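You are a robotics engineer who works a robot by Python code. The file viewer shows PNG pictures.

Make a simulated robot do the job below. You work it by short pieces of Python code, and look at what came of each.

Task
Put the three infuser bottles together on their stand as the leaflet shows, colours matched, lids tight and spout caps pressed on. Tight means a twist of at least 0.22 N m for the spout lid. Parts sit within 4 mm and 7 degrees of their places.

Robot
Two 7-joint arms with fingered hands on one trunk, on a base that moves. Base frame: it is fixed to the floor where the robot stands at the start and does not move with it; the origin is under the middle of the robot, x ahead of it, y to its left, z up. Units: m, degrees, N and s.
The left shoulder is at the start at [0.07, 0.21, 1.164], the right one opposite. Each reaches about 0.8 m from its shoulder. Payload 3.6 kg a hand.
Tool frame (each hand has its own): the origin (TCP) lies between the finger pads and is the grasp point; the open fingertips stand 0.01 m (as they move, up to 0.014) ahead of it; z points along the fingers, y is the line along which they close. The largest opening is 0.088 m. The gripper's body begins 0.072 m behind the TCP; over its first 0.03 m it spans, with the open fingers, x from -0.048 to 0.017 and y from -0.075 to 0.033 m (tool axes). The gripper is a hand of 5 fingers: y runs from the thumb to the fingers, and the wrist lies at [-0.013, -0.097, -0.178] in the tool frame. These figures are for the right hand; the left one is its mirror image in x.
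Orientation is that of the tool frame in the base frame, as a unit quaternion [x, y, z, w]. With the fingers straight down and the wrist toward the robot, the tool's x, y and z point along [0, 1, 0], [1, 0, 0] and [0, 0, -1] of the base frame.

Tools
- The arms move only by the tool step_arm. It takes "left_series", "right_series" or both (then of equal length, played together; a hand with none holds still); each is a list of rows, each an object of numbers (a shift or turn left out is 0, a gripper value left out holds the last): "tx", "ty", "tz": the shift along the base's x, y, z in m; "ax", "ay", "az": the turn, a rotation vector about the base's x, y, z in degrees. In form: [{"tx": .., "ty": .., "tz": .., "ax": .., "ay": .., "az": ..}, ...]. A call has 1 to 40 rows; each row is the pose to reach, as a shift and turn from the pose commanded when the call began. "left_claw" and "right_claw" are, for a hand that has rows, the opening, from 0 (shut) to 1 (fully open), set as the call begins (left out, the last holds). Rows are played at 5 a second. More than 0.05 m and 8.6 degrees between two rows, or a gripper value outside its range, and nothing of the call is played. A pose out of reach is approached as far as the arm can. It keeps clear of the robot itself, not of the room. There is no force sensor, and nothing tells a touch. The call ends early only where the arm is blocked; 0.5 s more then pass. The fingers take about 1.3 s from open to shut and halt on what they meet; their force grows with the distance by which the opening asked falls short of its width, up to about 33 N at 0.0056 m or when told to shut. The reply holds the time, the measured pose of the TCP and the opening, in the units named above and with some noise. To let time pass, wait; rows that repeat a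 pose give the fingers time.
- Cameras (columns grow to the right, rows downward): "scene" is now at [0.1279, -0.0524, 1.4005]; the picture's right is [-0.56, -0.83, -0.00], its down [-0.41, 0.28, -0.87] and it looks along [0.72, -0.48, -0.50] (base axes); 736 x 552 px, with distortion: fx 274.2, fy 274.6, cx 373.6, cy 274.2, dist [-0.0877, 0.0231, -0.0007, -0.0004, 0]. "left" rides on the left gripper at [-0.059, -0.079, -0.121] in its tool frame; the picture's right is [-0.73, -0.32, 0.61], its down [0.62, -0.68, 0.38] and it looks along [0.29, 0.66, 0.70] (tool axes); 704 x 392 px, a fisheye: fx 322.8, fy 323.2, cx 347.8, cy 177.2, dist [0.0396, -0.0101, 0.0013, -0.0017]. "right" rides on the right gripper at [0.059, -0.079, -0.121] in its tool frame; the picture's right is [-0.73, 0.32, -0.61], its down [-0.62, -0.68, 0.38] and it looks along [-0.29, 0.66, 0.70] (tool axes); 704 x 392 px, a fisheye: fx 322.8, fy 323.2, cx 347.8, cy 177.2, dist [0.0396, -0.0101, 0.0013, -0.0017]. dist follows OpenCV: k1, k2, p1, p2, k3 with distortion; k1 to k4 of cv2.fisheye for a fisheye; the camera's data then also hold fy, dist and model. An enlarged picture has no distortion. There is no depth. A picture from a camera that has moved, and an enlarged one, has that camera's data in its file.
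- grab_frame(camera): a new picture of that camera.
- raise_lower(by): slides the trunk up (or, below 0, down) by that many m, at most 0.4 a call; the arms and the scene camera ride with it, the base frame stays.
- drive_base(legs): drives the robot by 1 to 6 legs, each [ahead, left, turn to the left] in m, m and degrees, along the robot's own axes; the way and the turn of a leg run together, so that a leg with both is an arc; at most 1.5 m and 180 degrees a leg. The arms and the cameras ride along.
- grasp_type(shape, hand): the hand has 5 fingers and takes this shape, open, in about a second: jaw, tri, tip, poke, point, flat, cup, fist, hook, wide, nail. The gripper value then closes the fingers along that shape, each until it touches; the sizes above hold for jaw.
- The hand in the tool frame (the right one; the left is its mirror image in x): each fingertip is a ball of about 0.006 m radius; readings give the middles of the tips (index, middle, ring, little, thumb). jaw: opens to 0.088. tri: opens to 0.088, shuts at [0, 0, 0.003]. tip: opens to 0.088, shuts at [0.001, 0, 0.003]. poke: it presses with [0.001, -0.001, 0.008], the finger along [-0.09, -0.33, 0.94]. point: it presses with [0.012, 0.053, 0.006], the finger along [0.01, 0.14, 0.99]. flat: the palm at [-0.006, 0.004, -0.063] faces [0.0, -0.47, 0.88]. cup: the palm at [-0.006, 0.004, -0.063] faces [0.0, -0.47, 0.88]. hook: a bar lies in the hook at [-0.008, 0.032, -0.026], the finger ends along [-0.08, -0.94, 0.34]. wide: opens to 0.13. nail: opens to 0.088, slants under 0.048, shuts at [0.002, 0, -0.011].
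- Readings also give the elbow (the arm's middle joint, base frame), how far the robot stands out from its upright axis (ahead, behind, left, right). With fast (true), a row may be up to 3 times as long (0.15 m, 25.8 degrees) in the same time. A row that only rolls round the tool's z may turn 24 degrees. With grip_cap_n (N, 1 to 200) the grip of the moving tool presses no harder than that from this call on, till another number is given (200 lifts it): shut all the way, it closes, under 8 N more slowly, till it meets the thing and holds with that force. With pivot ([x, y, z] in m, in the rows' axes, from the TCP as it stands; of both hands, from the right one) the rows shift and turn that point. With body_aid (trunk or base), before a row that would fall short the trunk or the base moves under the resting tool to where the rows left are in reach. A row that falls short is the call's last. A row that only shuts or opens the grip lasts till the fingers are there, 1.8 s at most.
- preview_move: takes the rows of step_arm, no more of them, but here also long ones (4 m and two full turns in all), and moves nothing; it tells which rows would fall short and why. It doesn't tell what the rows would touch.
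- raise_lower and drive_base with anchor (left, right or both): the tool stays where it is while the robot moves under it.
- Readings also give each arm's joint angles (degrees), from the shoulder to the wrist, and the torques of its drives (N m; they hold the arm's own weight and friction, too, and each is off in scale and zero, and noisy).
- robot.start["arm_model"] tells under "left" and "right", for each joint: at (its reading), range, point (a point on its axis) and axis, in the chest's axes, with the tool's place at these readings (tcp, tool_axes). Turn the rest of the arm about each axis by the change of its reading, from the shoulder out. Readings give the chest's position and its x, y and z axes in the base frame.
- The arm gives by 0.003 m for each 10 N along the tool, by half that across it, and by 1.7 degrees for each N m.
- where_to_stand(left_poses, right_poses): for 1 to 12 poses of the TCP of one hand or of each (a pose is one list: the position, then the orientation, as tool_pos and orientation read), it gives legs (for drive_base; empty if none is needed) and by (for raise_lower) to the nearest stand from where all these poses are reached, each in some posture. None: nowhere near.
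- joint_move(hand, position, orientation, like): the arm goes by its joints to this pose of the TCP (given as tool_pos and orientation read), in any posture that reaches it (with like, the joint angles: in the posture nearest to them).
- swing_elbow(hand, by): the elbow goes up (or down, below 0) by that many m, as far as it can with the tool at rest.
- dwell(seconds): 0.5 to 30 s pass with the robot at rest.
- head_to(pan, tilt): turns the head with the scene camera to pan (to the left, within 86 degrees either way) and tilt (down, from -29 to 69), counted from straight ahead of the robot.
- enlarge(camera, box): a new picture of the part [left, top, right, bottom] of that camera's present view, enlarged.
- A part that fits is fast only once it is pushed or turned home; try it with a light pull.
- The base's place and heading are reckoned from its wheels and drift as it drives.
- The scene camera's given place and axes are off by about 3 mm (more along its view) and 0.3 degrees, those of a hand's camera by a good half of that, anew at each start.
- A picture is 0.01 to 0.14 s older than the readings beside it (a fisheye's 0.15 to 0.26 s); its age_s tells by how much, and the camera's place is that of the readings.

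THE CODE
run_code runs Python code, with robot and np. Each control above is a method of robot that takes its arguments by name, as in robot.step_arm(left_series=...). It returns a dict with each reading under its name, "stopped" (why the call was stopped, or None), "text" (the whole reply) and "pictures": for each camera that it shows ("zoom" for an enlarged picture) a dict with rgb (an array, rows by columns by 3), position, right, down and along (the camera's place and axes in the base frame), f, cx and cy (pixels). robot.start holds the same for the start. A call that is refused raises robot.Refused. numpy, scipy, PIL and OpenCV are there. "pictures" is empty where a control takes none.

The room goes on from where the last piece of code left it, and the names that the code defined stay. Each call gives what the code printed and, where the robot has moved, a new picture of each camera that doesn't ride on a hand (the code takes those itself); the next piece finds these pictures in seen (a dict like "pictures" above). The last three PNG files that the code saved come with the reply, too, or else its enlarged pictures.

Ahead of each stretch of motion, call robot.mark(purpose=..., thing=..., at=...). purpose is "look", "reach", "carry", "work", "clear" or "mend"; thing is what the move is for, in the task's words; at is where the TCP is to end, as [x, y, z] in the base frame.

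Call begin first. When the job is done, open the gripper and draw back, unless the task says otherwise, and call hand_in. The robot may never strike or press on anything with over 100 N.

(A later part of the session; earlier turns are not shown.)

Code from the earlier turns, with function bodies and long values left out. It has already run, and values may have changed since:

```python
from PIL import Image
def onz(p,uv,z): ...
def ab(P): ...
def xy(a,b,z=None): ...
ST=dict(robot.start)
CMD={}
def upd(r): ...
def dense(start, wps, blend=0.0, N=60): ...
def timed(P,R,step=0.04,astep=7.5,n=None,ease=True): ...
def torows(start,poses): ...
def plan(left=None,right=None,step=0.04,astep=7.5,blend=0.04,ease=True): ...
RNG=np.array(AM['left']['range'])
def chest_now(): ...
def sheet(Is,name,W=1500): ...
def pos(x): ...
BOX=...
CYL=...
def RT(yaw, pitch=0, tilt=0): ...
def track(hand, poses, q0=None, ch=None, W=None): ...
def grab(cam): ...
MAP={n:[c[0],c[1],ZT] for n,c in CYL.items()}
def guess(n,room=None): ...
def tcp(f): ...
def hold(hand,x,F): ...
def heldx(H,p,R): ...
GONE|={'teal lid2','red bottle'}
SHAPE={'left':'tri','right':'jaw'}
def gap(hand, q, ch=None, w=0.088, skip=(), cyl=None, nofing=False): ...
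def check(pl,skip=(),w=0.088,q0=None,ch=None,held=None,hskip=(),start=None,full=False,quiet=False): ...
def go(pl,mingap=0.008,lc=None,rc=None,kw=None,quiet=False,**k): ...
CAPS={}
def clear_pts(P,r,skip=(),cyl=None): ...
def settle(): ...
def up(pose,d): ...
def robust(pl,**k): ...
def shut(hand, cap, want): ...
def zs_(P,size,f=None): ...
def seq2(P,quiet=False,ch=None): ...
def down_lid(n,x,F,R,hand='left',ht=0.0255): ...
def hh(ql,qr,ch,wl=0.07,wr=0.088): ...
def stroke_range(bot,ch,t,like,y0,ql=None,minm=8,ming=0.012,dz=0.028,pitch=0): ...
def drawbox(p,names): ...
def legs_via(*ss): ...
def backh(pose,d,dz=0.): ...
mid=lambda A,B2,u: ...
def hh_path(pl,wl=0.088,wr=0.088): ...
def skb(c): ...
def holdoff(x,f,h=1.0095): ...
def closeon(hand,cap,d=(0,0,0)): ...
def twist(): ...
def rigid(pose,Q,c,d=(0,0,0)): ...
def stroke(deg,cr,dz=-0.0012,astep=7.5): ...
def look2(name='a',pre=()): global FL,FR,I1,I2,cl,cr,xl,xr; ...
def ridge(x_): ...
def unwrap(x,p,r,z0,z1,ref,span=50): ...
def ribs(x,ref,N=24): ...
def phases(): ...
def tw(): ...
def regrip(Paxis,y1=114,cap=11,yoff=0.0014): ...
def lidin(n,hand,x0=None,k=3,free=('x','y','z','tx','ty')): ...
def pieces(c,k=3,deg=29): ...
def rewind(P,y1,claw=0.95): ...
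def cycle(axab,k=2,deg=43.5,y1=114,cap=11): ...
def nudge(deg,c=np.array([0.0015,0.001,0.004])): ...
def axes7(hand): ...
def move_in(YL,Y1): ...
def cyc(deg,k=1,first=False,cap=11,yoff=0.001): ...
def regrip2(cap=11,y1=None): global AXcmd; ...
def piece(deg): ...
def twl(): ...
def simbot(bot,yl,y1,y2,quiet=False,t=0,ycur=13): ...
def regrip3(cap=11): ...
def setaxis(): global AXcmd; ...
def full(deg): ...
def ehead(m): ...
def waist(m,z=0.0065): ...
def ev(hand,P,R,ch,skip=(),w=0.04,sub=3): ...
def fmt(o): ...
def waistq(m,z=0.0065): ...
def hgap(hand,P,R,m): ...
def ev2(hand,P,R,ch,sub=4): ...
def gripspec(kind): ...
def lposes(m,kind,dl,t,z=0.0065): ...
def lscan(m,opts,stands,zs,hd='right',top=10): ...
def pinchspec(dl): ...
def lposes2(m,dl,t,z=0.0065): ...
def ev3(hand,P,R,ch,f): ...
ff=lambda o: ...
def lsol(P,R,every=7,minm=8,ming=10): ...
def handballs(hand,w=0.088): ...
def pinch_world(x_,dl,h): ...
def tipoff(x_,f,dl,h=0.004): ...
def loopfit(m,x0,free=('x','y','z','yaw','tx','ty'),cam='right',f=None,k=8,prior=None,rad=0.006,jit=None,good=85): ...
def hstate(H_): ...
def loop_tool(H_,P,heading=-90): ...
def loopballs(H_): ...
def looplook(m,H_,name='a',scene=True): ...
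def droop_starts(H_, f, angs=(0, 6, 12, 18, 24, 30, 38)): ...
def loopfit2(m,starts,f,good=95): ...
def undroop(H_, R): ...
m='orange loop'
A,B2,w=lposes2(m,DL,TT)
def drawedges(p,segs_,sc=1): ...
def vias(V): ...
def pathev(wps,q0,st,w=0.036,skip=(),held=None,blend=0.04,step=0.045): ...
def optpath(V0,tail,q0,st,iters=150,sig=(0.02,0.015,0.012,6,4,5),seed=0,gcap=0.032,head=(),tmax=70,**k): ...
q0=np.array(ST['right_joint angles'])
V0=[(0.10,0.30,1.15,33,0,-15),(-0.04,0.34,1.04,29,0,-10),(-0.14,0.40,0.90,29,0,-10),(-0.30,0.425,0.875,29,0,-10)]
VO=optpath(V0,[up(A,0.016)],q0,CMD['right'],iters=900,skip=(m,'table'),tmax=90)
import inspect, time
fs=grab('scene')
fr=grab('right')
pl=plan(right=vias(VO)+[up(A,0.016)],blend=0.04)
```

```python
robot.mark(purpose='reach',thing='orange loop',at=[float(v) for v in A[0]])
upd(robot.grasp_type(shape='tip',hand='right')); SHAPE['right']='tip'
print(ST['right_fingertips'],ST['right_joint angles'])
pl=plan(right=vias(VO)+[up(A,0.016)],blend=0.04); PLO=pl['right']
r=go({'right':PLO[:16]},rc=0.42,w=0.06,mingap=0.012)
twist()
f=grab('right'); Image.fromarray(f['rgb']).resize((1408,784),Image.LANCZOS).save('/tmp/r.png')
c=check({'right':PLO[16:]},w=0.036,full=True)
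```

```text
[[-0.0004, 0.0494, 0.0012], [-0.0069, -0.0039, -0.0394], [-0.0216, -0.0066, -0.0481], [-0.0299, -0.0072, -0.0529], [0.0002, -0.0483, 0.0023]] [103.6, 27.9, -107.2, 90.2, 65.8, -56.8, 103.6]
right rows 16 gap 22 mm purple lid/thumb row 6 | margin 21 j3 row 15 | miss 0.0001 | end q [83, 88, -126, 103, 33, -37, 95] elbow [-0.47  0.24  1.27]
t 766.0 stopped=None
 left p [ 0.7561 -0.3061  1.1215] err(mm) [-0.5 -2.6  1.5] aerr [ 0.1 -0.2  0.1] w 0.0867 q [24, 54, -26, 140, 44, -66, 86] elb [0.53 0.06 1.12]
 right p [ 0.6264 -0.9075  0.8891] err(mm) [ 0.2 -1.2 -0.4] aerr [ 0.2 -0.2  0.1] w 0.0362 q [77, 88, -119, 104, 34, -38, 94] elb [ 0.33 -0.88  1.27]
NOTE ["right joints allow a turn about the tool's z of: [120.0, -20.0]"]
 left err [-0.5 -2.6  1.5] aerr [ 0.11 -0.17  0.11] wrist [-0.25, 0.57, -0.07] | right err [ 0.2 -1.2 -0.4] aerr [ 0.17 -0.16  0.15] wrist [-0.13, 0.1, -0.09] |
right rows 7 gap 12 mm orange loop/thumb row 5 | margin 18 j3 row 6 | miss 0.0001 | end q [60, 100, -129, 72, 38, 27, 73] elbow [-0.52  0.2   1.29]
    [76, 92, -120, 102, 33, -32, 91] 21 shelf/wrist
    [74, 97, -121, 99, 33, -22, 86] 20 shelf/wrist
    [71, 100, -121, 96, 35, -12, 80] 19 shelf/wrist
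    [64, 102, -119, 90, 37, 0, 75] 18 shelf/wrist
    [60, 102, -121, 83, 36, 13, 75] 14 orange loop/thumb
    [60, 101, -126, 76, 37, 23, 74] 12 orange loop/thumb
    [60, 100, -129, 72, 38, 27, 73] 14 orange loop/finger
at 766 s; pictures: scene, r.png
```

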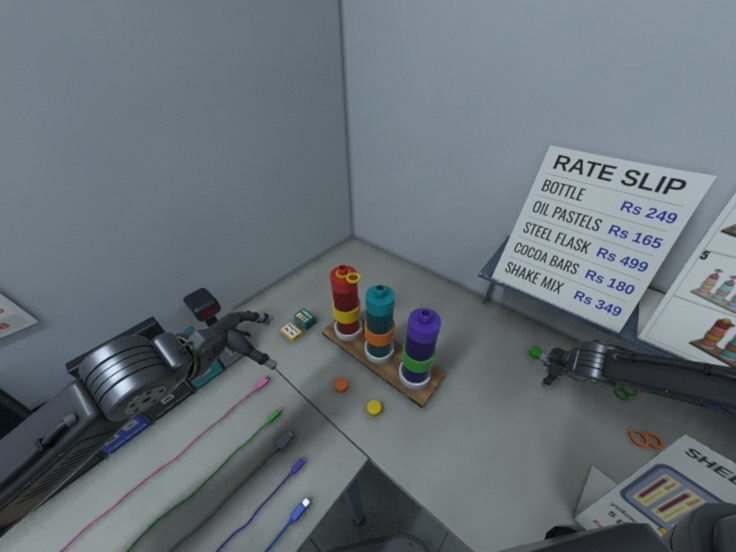

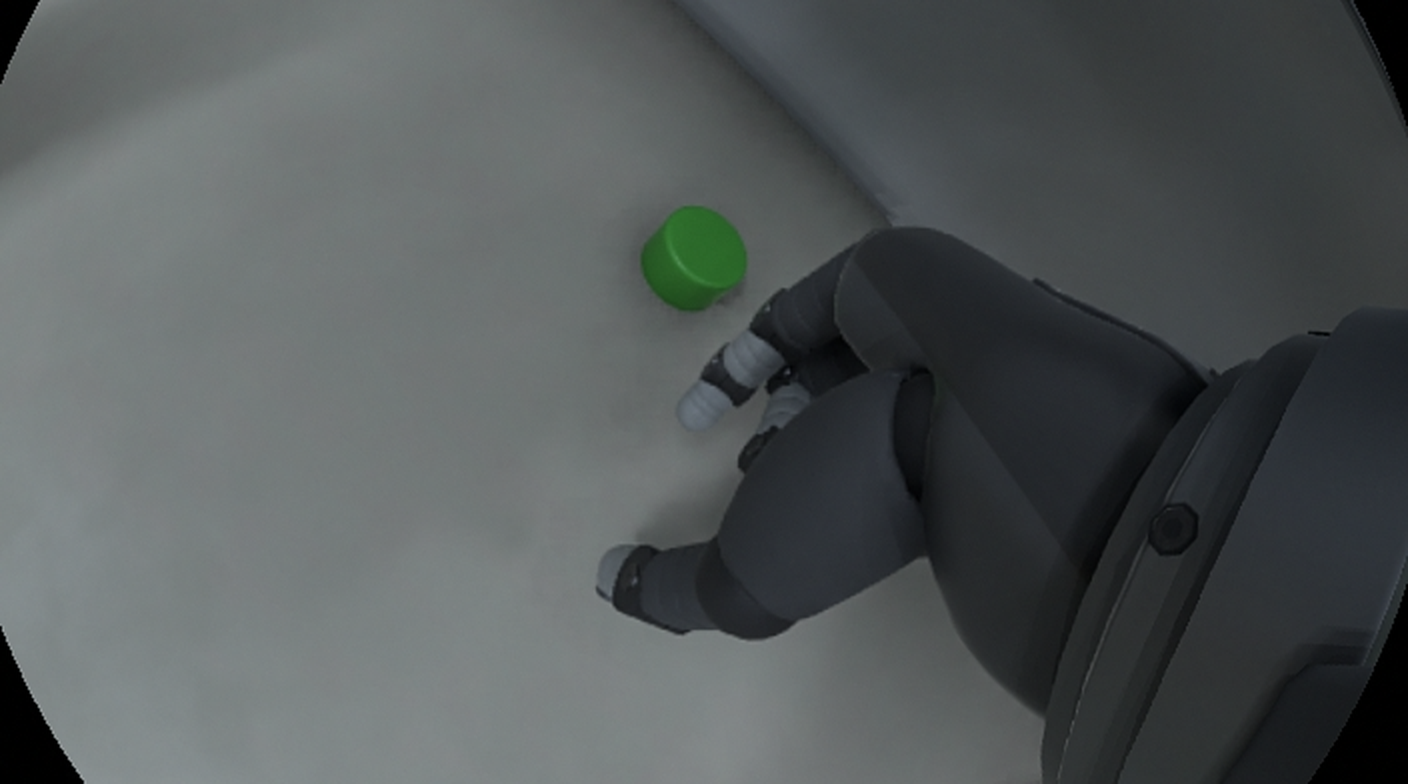

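```python
FGC=f
r=go({'right':PLO[16:]},w=0.036,mingap=0.010)
settle(); twist()
x,f,I=loopfit('orange loop',guess('orange loop'),free=('x','y','z','yaw'))
sheet([Image.fromarray(f['rgb']),I,zs_(pos(x),0.09)],'/tmp/a')
```

```text
right rows 7 gap 12 mm orange loop/thumb row 5 | margin 18 j3 row 6 | miss 0.0001 | end q [60, 100, -129, 72, 38, 27, 73] elbow [-0.52  0.2   1.29]
t 768.6 stopped=None
 left p [ 0.756  -0.3065  1.1216] err(mm) [-0.6 -3.   1.6] aerr [ 0.1 -0.2  0.1] w 0.0867 q [24, 54, -26, 140, 44, -66, 86] elb [0.53 0.06 1.12]
 right p [ 0.431  -1.0449  0.8744] err(mm) [ 1.  -1.2 -0.9] aerr [ 0.1  0.  -0.2] w 0.0362 q [55, 100, -124, 74, 39, 27, 72] elb [ 0.27 -0.88  1.29]
NOTE ["right joints allow a turn about the tool's z of: [160.0, -50.0]"]
 left err [-0.6 -3.   1.6] aerr [ 0.11 -0.17  0.11] wrist [-0.32, 0.59, -0.05] | right err [ 1.2 -1.  -0.9] aerr [ 0.05  0.02 -0.22] wrist [0.25, 0.32, -0.09] |
  right orange loop [-0.4611  0.4153  0.8486] eye heading -61.2 lean [0. 0.] in 102/103 {'x': 0.05, 'y': 0.05, 'z': 0.14, 'yaw': 1.51}
at 769 s; pictures: scene, a.png
```

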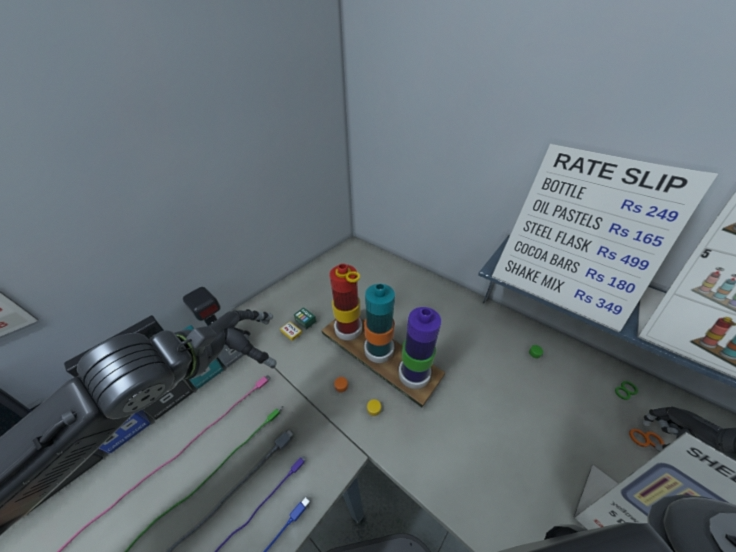

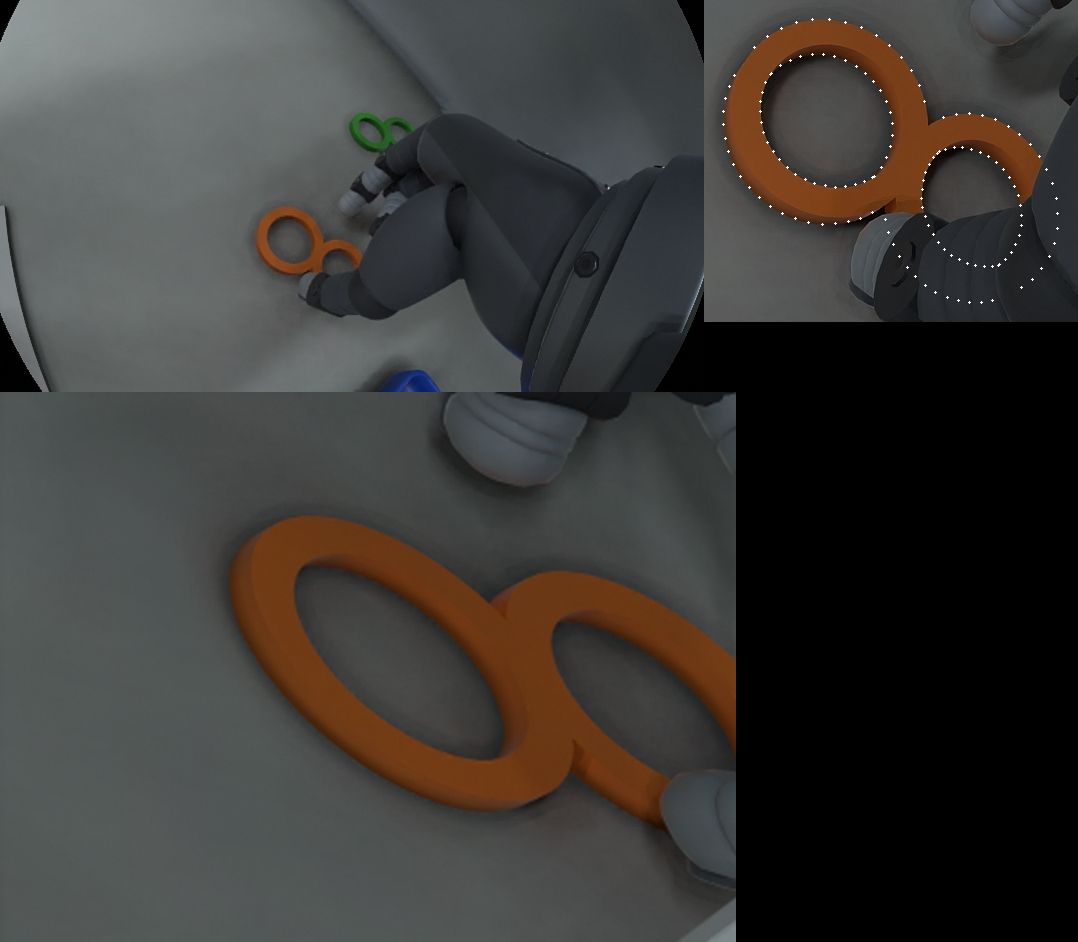

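```python
def tipoff2(x_,f,dl,h=0.006):
    p,R=tcp(f); T=np.array(ST['right_fingertips'])[[0,4]]; Tw=p+R.apply(T); d=pinch_world(x_,dl,h)-Tw.mean(0); e=R.apply([0,1,0.])
    print('tips tool',T.tolist(),'heights',np.round((Tw[:,2]-x_['z'])*1000,1),'| to target: along y %.1f, to its left %.1f, up %.1f mm'%(d@e*1000,d@np.cross([0,0,1.],e)*1000,d[2]*1000),'pinch line vs loop axis %.1f'%np.degrees(np.arctan2(*(Tw[0]-Tw[1])[[1,0]])-x_['yaw'])); return d
d=tipoff2(x,f,90)
XO=x
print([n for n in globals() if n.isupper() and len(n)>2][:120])
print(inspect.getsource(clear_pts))
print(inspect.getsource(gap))
```

```text
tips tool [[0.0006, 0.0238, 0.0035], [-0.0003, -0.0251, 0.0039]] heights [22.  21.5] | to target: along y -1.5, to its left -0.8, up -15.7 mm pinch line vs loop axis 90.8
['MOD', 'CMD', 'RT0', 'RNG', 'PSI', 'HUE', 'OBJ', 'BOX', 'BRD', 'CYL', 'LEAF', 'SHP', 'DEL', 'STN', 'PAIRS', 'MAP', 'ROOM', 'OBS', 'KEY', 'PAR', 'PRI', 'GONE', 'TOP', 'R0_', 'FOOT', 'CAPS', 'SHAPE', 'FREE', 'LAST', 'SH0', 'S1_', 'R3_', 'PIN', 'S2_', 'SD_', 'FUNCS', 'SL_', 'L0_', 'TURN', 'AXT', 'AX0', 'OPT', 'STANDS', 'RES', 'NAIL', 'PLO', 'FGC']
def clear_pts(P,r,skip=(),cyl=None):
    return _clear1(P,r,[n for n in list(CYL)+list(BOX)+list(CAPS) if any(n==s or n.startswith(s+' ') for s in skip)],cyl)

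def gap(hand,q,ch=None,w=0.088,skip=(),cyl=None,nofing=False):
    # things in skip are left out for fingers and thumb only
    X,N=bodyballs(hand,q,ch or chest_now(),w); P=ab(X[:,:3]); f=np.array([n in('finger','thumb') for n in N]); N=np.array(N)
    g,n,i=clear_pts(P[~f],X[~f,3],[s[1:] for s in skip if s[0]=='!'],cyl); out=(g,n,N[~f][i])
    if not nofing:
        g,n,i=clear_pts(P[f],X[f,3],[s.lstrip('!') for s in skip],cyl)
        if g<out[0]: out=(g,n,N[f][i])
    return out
at 769 s; pictures: none, as the robot has not moved
```

```python
for k,v in BOX.items(): print('BOX',k,np.round(np.array(v,float),3).tolist() if not isinstance(v,dict) else v)
for k,v in CYL.items():
    if not any(s in k for s in('lid','disc','basket','sleeve')): print('CYL',k,np.round(np.array(v,float),3).tolist())
for k,v in CAPS.items(): print('CAPS',k,v)
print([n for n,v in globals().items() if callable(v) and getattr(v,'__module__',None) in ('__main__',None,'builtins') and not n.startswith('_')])
```

```text
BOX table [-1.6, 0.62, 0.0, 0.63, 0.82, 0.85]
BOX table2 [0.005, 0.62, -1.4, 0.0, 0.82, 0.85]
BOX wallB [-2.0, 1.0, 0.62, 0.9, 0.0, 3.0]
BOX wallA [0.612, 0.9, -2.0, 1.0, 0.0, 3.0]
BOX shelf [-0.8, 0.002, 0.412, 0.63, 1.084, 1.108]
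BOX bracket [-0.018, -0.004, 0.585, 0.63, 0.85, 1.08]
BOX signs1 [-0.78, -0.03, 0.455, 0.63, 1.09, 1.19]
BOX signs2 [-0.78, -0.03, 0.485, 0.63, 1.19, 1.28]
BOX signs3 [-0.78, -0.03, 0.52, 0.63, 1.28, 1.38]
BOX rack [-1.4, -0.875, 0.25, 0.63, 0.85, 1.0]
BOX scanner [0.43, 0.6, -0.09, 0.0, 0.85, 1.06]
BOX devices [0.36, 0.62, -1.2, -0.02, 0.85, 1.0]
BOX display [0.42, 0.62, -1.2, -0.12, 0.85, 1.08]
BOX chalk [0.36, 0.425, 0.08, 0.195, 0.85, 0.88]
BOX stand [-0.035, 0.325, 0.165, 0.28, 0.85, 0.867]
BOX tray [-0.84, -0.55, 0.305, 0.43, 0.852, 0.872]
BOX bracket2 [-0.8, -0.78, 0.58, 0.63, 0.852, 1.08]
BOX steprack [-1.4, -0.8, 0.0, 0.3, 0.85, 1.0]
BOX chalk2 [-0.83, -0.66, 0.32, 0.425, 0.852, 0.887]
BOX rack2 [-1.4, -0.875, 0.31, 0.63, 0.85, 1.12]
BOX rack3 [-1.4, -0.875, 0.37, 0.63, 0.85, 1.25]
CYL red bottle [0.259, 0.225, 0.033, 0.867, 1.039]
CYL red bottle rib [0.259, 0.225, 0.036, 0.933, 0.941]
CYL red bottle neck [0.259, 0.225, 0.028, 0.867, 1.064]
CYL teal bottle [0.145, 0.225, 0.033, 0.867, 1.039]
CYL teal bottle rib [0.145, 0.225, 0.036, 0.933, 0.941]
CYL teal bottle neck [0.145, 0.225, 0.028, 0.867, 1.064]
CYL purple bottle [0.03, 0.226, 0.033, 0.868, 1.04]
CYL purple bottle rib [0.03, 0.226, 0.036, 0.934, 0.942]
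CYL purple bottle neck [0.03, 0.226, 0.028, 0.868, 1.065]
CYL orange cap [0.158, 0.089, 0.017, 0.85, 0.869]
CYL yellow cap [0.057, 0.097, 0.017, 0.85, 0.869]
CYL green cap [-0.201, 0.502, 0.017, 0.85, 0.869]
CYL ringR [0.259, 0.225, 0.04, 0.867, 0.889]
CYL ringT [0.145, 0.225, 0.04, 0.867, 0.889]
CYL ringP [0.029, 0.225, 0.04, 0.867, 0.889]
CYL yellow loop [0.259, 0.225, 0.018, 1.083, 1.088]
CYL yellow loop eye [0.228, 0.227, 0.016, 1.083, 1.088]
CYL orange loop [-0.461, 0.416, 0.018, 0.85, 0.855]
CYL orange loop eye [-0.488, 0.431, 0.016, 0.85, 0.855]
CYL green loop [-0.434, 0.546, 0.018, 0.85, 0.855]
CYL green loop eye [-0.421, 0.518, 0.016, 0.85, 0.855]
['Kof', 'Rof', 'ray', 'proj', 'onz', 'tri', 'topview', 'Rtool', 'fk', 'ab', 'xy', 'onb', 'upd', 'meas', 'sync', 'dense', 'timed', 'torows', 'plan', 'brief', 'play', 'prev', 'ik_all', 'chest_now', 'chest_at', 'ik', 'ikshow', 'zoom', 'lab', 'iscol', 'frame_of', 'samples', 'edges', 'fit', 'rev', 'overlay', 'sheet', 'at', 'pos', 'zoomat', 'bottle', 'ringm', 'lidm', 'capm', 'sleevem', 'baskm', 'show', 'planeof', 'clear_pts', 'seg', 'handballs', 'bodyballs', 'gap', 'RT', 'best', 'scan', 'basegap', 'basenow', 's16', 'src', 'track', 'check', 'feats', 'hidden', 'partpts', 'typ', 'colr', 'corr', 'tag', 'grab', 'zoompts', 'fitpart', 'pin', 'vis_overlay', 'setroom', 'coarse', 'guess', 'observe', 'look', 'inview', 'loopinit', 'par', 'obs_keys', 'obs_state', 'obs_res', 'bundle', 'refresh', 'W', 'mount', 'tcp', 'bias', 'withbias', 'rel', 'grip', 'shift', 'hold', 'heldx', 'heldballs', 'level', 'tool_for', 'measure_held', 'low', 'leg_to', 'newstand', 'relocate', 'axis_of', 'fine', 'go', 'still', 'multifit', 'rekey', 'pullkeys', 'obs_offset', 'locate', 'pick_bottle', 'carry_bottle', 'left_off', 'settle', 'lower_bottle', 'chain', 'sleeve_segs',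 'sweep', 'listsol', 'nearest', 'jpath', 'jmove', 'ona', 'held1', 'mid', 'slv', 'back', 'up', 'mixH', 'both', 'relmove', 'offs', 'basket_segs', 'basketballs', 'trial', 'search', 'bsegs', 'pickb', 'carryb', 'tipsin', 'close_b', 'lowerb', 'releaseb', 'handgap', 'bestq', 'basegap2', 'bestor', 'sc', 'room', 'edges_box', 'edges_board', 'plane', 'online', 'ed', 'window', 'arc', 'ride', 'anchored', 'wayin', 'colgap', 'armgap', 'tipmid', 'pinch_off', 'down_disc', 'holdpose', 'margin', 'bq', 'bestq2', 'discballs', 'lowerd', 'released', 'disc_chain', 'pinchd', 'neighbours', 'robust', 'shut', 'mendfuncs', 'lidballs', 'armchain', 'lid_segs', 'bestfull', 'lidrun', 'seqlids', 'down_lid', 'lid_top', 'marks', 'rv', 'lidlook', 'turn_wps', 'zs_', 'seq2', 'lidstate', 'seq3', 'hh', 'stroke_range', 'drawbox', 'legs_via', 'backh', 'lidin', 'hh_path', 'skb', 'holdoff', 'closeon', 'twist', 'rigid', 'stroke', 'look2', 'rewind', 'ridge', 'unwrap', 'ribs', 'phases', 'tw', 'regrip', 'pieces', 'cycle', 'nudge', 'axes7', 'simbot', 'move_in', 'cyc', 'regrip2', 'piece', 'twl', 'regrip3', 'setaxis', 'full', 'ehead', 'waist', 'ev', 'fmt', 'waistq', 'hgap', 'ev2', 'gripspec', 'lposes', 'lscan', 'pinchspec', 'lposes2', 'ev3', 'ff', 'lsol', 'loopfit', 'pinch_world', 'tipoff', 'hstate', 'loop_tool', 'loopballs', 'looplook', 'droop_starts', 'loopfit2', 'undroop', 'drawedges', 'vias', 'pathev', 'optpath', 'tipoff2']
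at 769 s; pictures: none, as the robot has not moved
```

```python
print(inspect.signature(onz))
for px in [(410,371),(388,385),(435,385)]:
    try: print(px, ab(onz(f,px,0.868)))
    except Exception as e: print(e)
p,R=CMD['right']; tgt=(p+d+[0,0,0.0010],R)
pl={'right':[(p+d*[1,1,0.45],R),(p+d*[1,1,0.8],R),tgt]}
check(pl,w=0.036,skip=('orange loop','table'))
```

```text
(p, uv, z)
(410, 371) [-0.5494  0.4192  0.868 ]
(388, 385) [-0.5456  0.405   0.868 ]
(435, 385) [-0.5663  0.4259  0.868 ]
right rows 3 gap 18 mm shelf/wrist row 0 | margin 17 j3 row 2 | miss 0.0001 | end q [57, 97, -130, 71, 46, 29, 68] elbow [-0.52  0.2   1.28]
at 769 s; pictures: none, as the robot has not moved
```

```python
TQ0=np.array(ST['right_joint torques'])
r=go(pl,w=0.036,skip=('orange loop','table')); twist(); print(TQ0,ST['right_joint torques'])
x,f,I=loopfit('orange loop',XO,free=('x','y','z','yaw'),rad=0.002); d=tipoff2(x,f,90)
sheet([Image.fromarray(f['rgb']),I,zs_(pos(x),0.11)],'/tmp/a')
```

```text
right rows 3 gap 18 mm shelf/wrist row 0 | margin 17 j3 row 2 | miss 0.0001 | end q [57, 97, -130, 71, 46, 29, 68] elbow [-0.52  0.2   1.28]
t 770.0 stopped=None
 left p [ 0.7561 -0.3065  1.1213] err(mm) [-0.5 -3.   1.3] aerr [ 0.3 -0.1  0.3] w 0.0867 q [23, 54, -26, 140, 43, -65, 86] elb [0.52 0.06 1.12]
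 right p [ 0.4275 -1.0444  0.8596] err(mm) [-0.8 -0.7 -1. ] aerr [ 0.2 -0.  -0.1] w 0.0362 q [57, 96, -130, 70, 48, 30, 66] elb [ 0.28 -0.88  1.28]
NOTE ["right joints allow a turn about the tool's z of: [20.0, -40.0]"]
 left err [-0.5 -3.   1.3] aerr [ 0.26 -0.11  0.26] wrist [-0.31, 0.67, 0.0] | right err [-0.8 -0.7 -1. ] aerr [ 0.2  -0.03 -0.11] wrist [0.28, 0.31, -0.12] |
[ 0.31  9.14  2.22 -2.05  0.25  0.32 -0.09] [1.2, 8.7, 1.74, -2.05, 0.28, 0.31, -0.12]
  right orange loop [-0.4622  0.4164  0.8475] eye heading -61.2 lean [0. 0.] in 107/107 {'x': 0.05, 'y': 0.05, 'z': 0.13, 'yaw': 1.37}
tips tool [[0.0006, 0.0238, 0.0035], [-0.0003, -0.0251, 0.0039]] heights [9.6 9.1] | to target: along y 1.4, to its left 0.1, up -3.4 mm pinch line vs loop axis 90.8
at 770 s; pictures: scene, a.png
```

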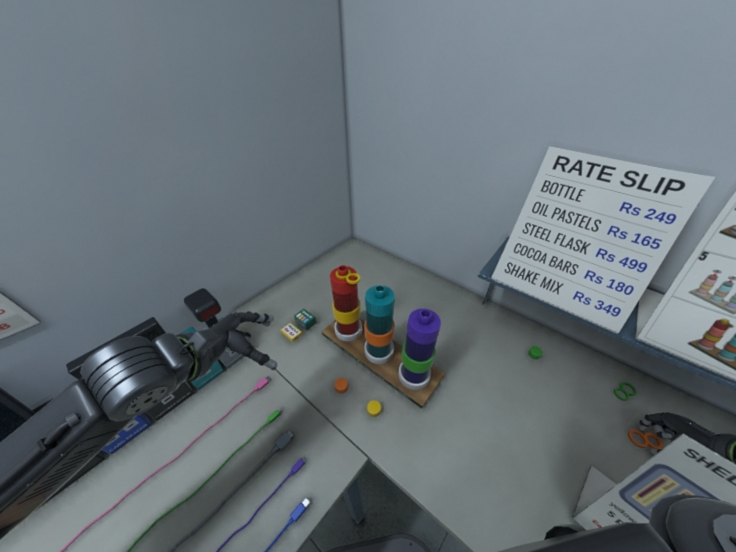

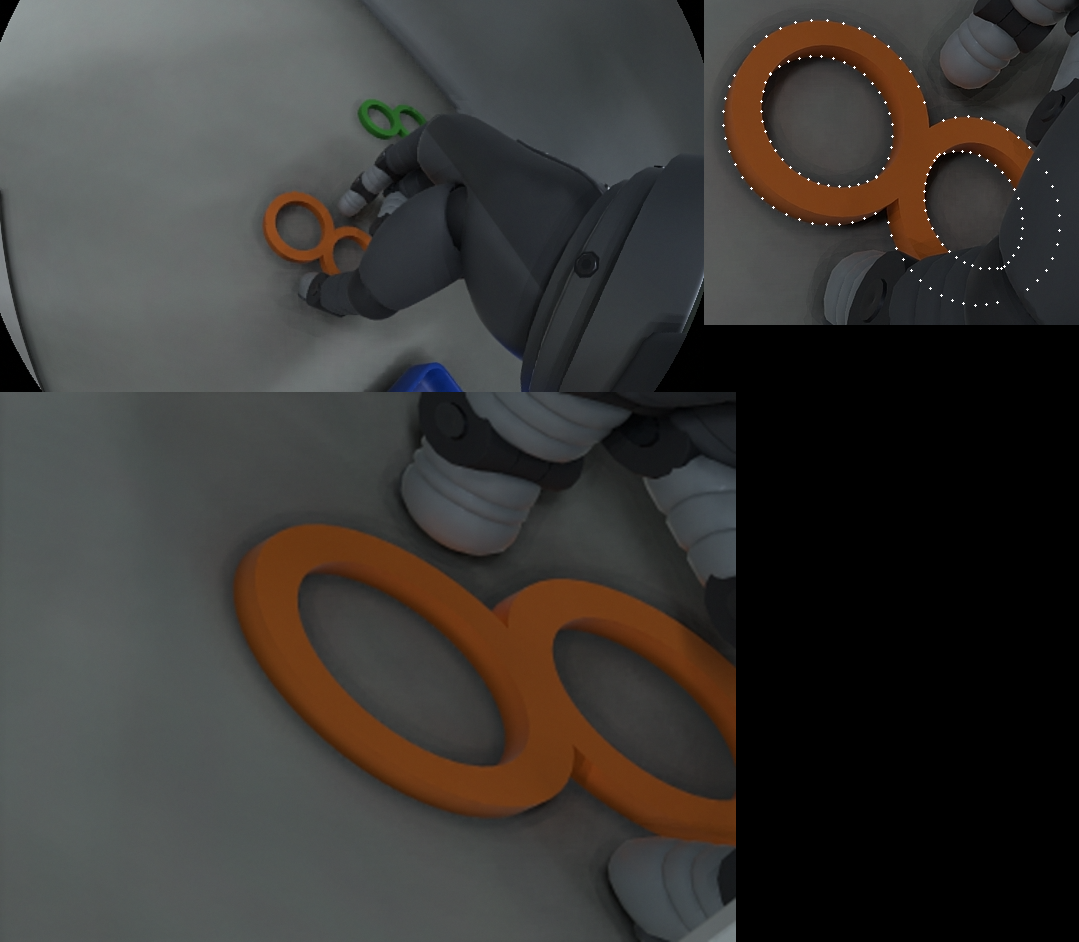

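```python
x,f,I=loopfit('orange loop',XO,free=('x','y','z','yaw'),rad=0.002); d=tipoff2(x,f,90); print(f.get('age_s'), tcp(f)[0], CMD['right'][0])
```

```text
right orange loop [-0.4622  0.4164  0.8475] eye heading -61.2 lean [0. 0.] in 107/107 {'x': 0.05, 'y': 0.05, 'z': 0.13, 'yaw': 1.37}
tips tool [[0.0006, 0.0238, 0.0035], [-0.0003, -0.0251, 0.0039]] heights [9.6 9.1] | to target: along y 1.4, to its left 0.1, up -3.4 mm pinch line vs loop axis 90.8
0.217 [ 0.4281 -1.0445  0.8605] [ 0.4283 -1.0437  0.8606]
at 770 s; pictures: 1989_zoom.png
```

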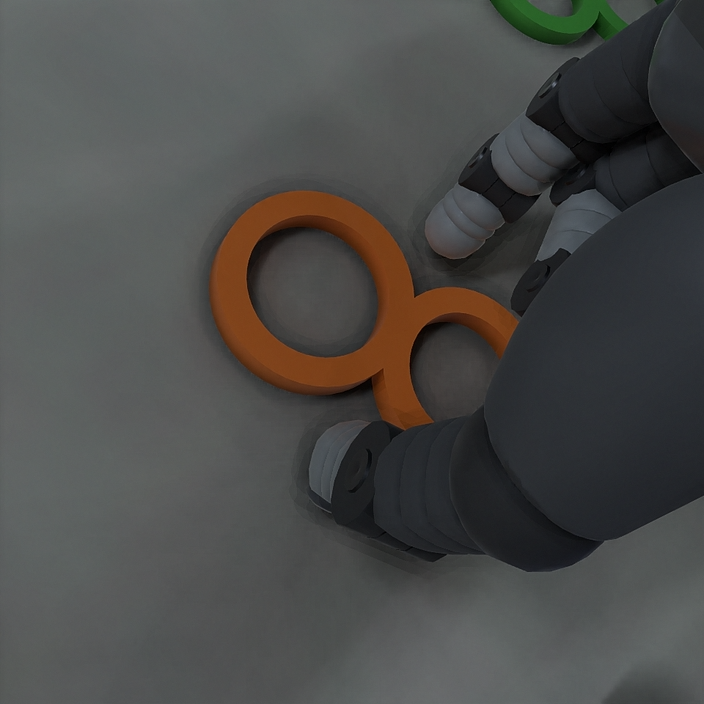

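```python
p,R=CMD['right']; tgt=(p+d*[0.8,0.8,0]+[0,0,-0.002],R)
r=go({'right':[tgt,tgt]},w=0.036,skip=('orange loop','table')); twist(); print(ST['right_joint torques'],ST['right_fingertips'])
x,f,I=loopfit('orange loop',XO,free=('x','y','z','yaw'),rad=0.002); d=tipoff2(x,f,90); print(tcp(f)[0], CMD['right'][0])
sheet([Image.fromarray(f['rgb']),I,zs_(pos(x),0.11)],'/tmp/a')
```

```text
right rows 2 gap 25 mm orange loop eye/fold row 0 | margin 16 j3 row 0 | miss 0.0000 | end q [56, 95, -131, 69, 50, 31, 66] elbow [-0.51  0.21  1.28]
t 770.6 stopped=None
 left p [ 0.7559 -0.3057  1.1216] err(mm) [-0.7 -2.2  1.6] aerr [ 0.2 -0.1  0.1] w 0.0867 q [23, 54, -26, 140, 43, -65, 86] elb [0.52 0.06 1.12]
 right p [ 0.4274 -1.044   0.8593] err(mm) [-2.   0.2  0.7] aerr [-0.   0.1 -0.2] w 0.0367 q [57, 96, -130, 70, 49, 30, 66] elb [ 0.28 -0.88  1.28]
NOTE ["right joints allow a turn about the tool's z of: [20.0, -40.0]"]
 left err [-0.7 -2.2  1.6] aerr [ 0.18 -0.1   0.08] wrist [-0.31, 0.74, -0.04] | right err [-2.   0.2  0.7] aerr [-0.01  0.11 -0.21] wrist [0.06, 0.15, -0.08] |
[-0.1, 7.23, 1.03, -1.63, 0.06, 0.15, -0.08] [[0.0006, 0.0238, 0.0035], [-0.0065, -0.0034, -0.0391], [-0.0211, -0.0057, -0.0462], [-0.0307, -0.0068, -0.0516], [-0.0003, -0.0251, 0.0039]]
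  right orange loop [-0.4619  0.4159  0.8485] eye heading -61.2 lean [0. 0.] in 107/109 {'x': 0.05, 'y': 0.05, 'z': 0.13, 'yaw': 1.35}
tips tool [[0.0006, 0.0238, 0.0035], [-0.0003, -0.0251, 0.0039]] heights [7.5 7.1] | to target: along y 1.5, to its left 0.0, up -1.3 mm pinch line vs loop axis 90.8
[ 0.4279 -1.0437  0.8594] [ 0.4294 -1.0442  0.8586]
at 771 s; pictures: scene, a.png
```

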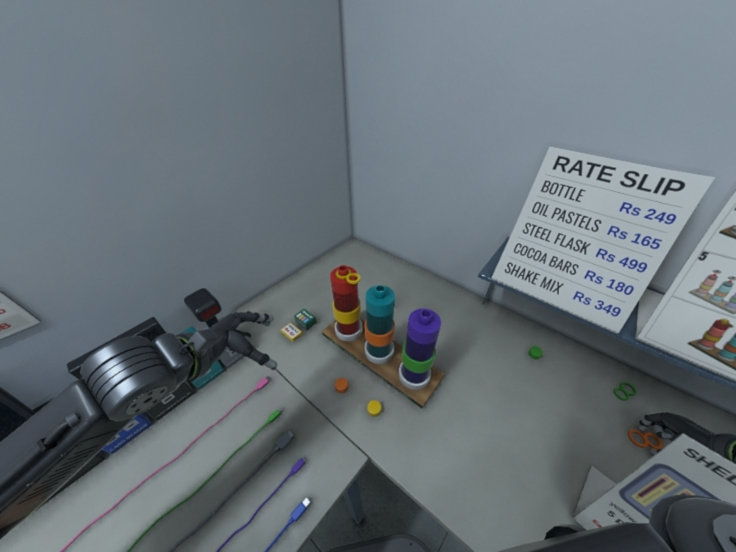

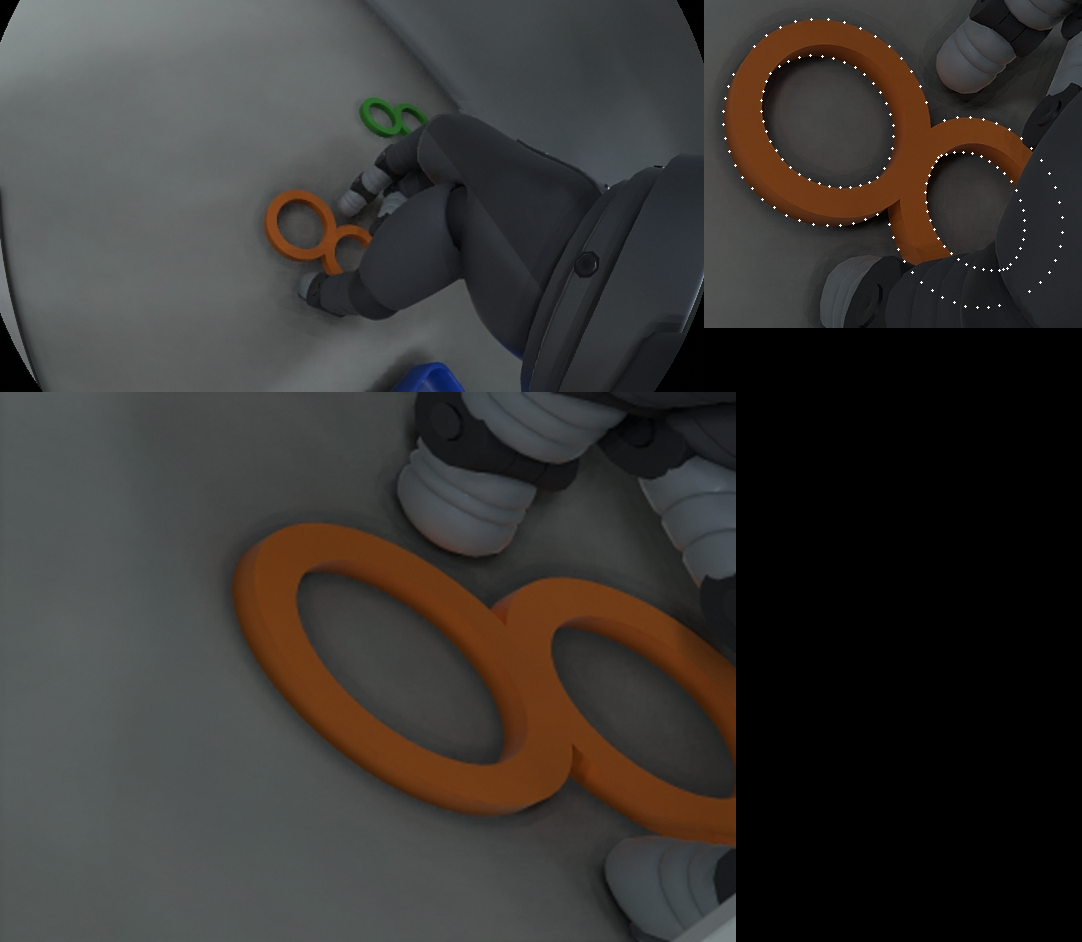

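```python
shut('right',5,0.037); twist()
x,f,I=loopfit('orange loop',XO,free=('x','y','z','yaw','tx','ty'),rad=0.002); d=tipoff2(x,f,90); print(tcp(f)[0], CMD['right'][0])
sheet([Image.fromarray(f['rgb']),I,zs_(pos(x),0.11)],'/tmp/a')
```

```text
t 772.5 width 0.0174 tips [[0.0011, 0.0091, 0.0029], [-0.0061, -0.0025, -0.0443], [-0.0214, -0.0066, -0.0515], [-0.0301, -0.0069, -0.0552], [0.0004, -0.0179, 0.0029]] torq [0.61, 7.31, 1.24, -1.81, 0.16, 0.02, -0.18] None
tip distance 27.0
 left err [-0.7 -1.5  1.3] aerr [ 0.18 -0.1   0.08] wrist [-0.27, 0.67, -0.03] | right err [-2.1 -0.1  0.5] aerr [ 0.03  0.27 -0.2 ] wrist [0.16, 0.02, -0.18] |
  right orange loop [-0.4649  0.4123  0.8485] eye heading -61.4 lean [-0.3  0.1] in 90/90 {'x': 0.08, 'y': 0.08, 'z': 0.19, 'yaw': 2.71, 'tx': 3.88, 'ty': 4.03}
tips tool [[0.0011, 0.0091, 0.0029], [0.0004, -0.0179, 0.0029]] heights [8. 8.] | to target: along y 0.5, to its left -1.0, up -2.0 mm pinch line vs loop axis 91.5
[ 0.4279 -1.044   0.8592] [ 0.4294 -1.0442  0.8586]
at 773 s; pictures: scene, a.png
```

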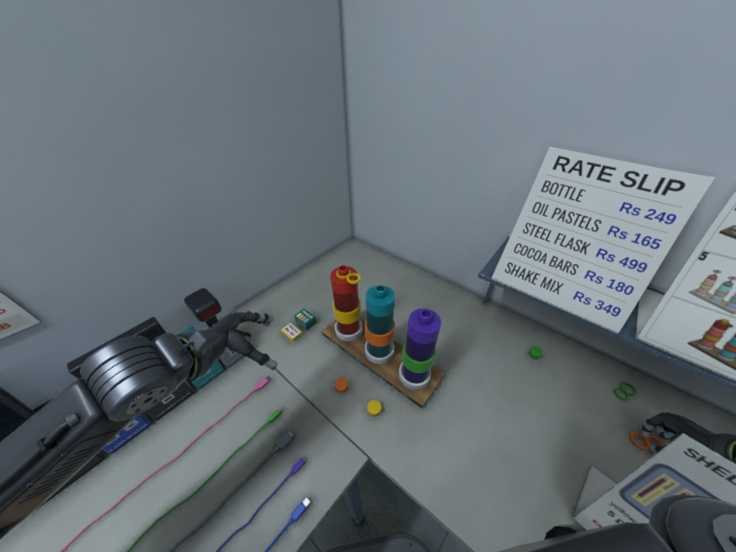

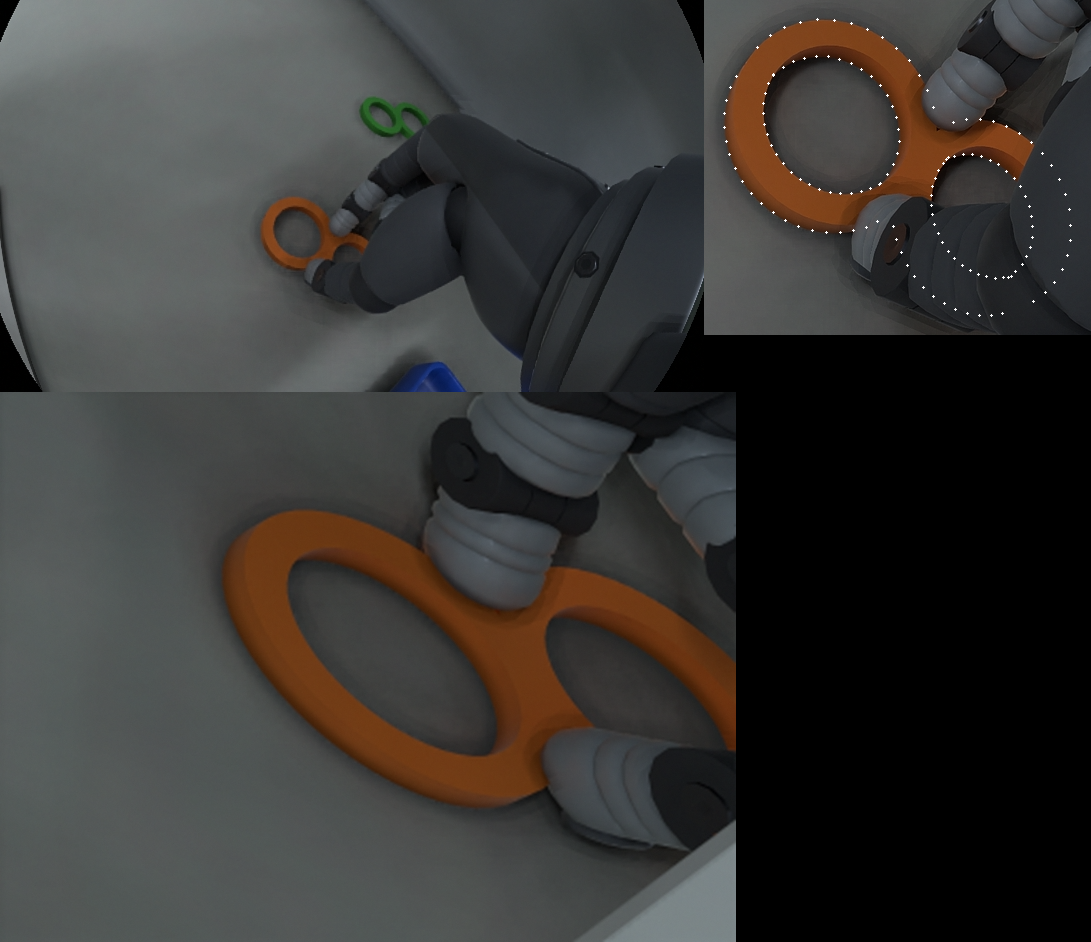

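```python
robot.mark(purpose='carry',thing='orange loop',at=[float(v) for v in B2[0]])
HL=hold('right',x,{'right':f}); hstate(HL)
p,R=CMD['right']
r=go({'right':[(p+[0,0,z_],R) for z_ in (0.004,0.010,0.016,0.016)]},w=0.02,skip=('orange loop','table')); twist(); print(ST['right_fingertips'])
f=grab('right'); x,f,I=loopfit('orange loop',heldx(HL,*tcp(f)),f=f,rad=0.002); HL2=hold('right',x,{'right':f}); hstate(HL2)
sheet([Image.fromarray(f['rgb']),I,zs_(pos(x),0.11)],'/tmp/a')
```

```text
tips in the loop frame (along, left, up): [[15.2, 13.0, 8.0], [15.9, -14.0, 8.1]] c [14.7 -3.8 13.5] ax [ 0.172 -0.007 -0.985] e [-0.985 -0.001 -0.173]
right rows 4 gap 16 mm shelf/wrist row 2 | margin 17 j3 row 0 | miss 0.0001 | end q [56, 98, -126, 72, 42, 28, 71] elbow [-0.52  0.2   1.29]
t 773.7 stopped=None
 left p [ 0.7565 -0.3066  1.1217] err(mm) [-0.1 -3.1  1.7] aerr [ 0.2 -0.1  0.1] w 0.0867 q [23, 54, -26, 140, 43, -65, 86] elb [0.52 0.06 1.12]
 right p [ 0.4281 -1.044   0.8737] err(mm) [-1.3  0.2 -0.9] aerr [-0.   0.1 -0.2] w 0.0133 q [55, 99, -126, 73, 42, 28, 70] elb [ 0.27 -0.88  1.29]
NOTE ["right joints allow a turn about the tool's z of: [160.0, -50.0]"]
 left err [-0.1 -3.1  1.7] aerr [ 0.18 -0.1   0.08] wrist [-0.28, 0.64, -0.03] | right err [-1.3  0.2 -0.9] aerr [-0.01  0.11 -0.21] wrist [0.2, 0.41, -0.04] |
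[[0.0015, 0.0086, 0.0024], [-0.0065, -0.0019, -0.0463], [-0.0215, -0.0049, -0.0528], [-0.031, -0.0061, -0.0567], [0.0001, -0.0136, 0.002]]
  right orange loop [-0.4661  0.4129  0.8597] eye heading -58.6 lean [-0.2  2.9] in 89/89 {'x': 0.09, 'y': 0.08, 'z': 0.22, 'yaw': 2.34, 'tx': 4.42, 'ty': 4.46}
  tips in the loop frame (along, left, up): [[15.3, 12.7, 11.2], [15.7, -9.5, 11.9]] c [13.4 -4.5 16.9] ax [ 0.216 -0.029 -0.976] e [-0.984  0.049 -0.174]
at 774 s; pictures: scene, a.png
```

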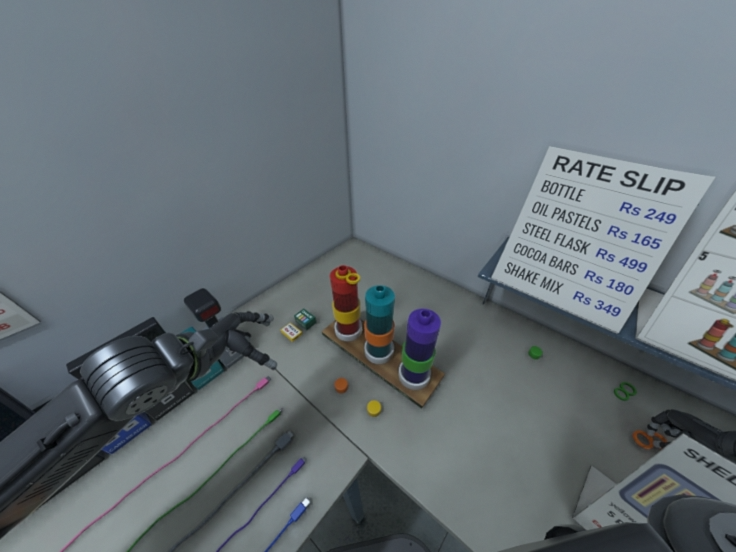

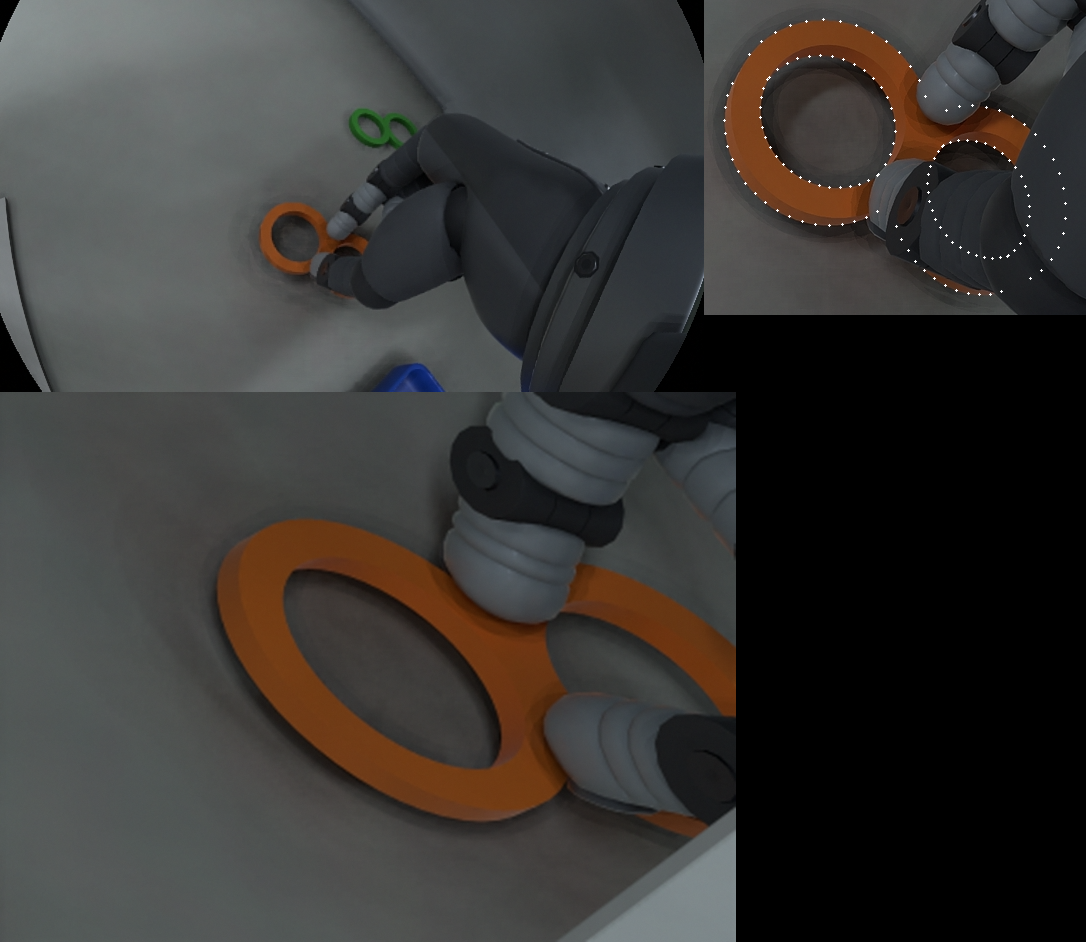

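```python
f=grab('right'); print(f.get('age_s'))
r=robot.grab_frame(camera='right'); print({k:v for k,v in r.items() if k not in('pictures','text')})
x,f,I=loopfit('orange loop',x,f=f,rad=0.003,prior={'z':0.02})
sheet([Image.fromarray(f['rgb']),I,zs_(pos(x),0.11)],'/tmp/a')
```

```text
0.214
{'stopped': None, 'taken': ''}
  right orange loop [-0.4661  0.4129  0.8596] eye heading -58.6 lean [-0.2  2.9] in 90/90 {'x': 0.09, 'y': 0.08, 'z': 0.21, 'yaw': 2.29, 'tx': 4.4, 'ty': 4.45}
at 774 s; pictures: a.png
```

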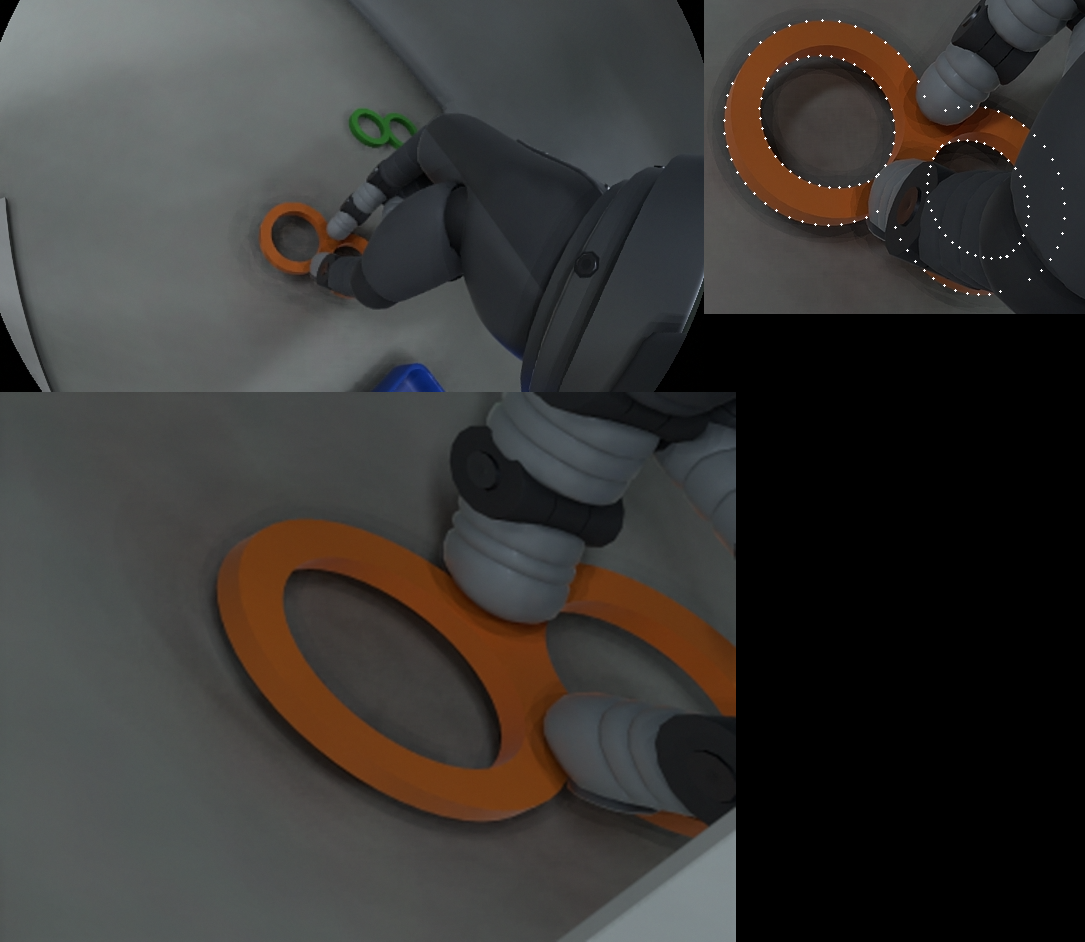

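```python
upd(robot.dwell(seconds=1.0)); print(ST['right_fingertips'],ST['right_width'])
f=grab('right'); x,f,I=loopfit('orange loop',x,f=f,rad=0.003,prior={'z':0.02}); HL2=hold('right',x,{'right':f}); hstate(HL2)
sheet([Image.fromarray(f['rgb']),I,zs_(pos(x),0.11)],'/tmp/a')
```

```text
[[0.0015, 0.0086, 0.0024], [-0.0065, -0.0019, -0.0463], [-0.0205, -0.0058, -0.0516], [-0.0306, -0.006, -0.0564], [0.0001, -0.0136, 0.002]] 0.0133
  right orange loop [-0.466   0.413   0.8595] eye heading -58.7 lean [-0.4  3.1] in 90/90 {'x': 0.09, 'y': 0.08, 'z': 0.21, 'yaw': 2.29, 'tx': 4.44, 'ty': 4.48}
  tips in the loop frame (along, left, up): [[15.3, 12.6, 11.3], [15.7, -9.6, 12.2]] c [13.3 -4.4 17.1] ax [ 0.217 -0.034 -0.976] e [-0.984  0.048 -0.174]
at 775 s; pictures: scene, a.png
```

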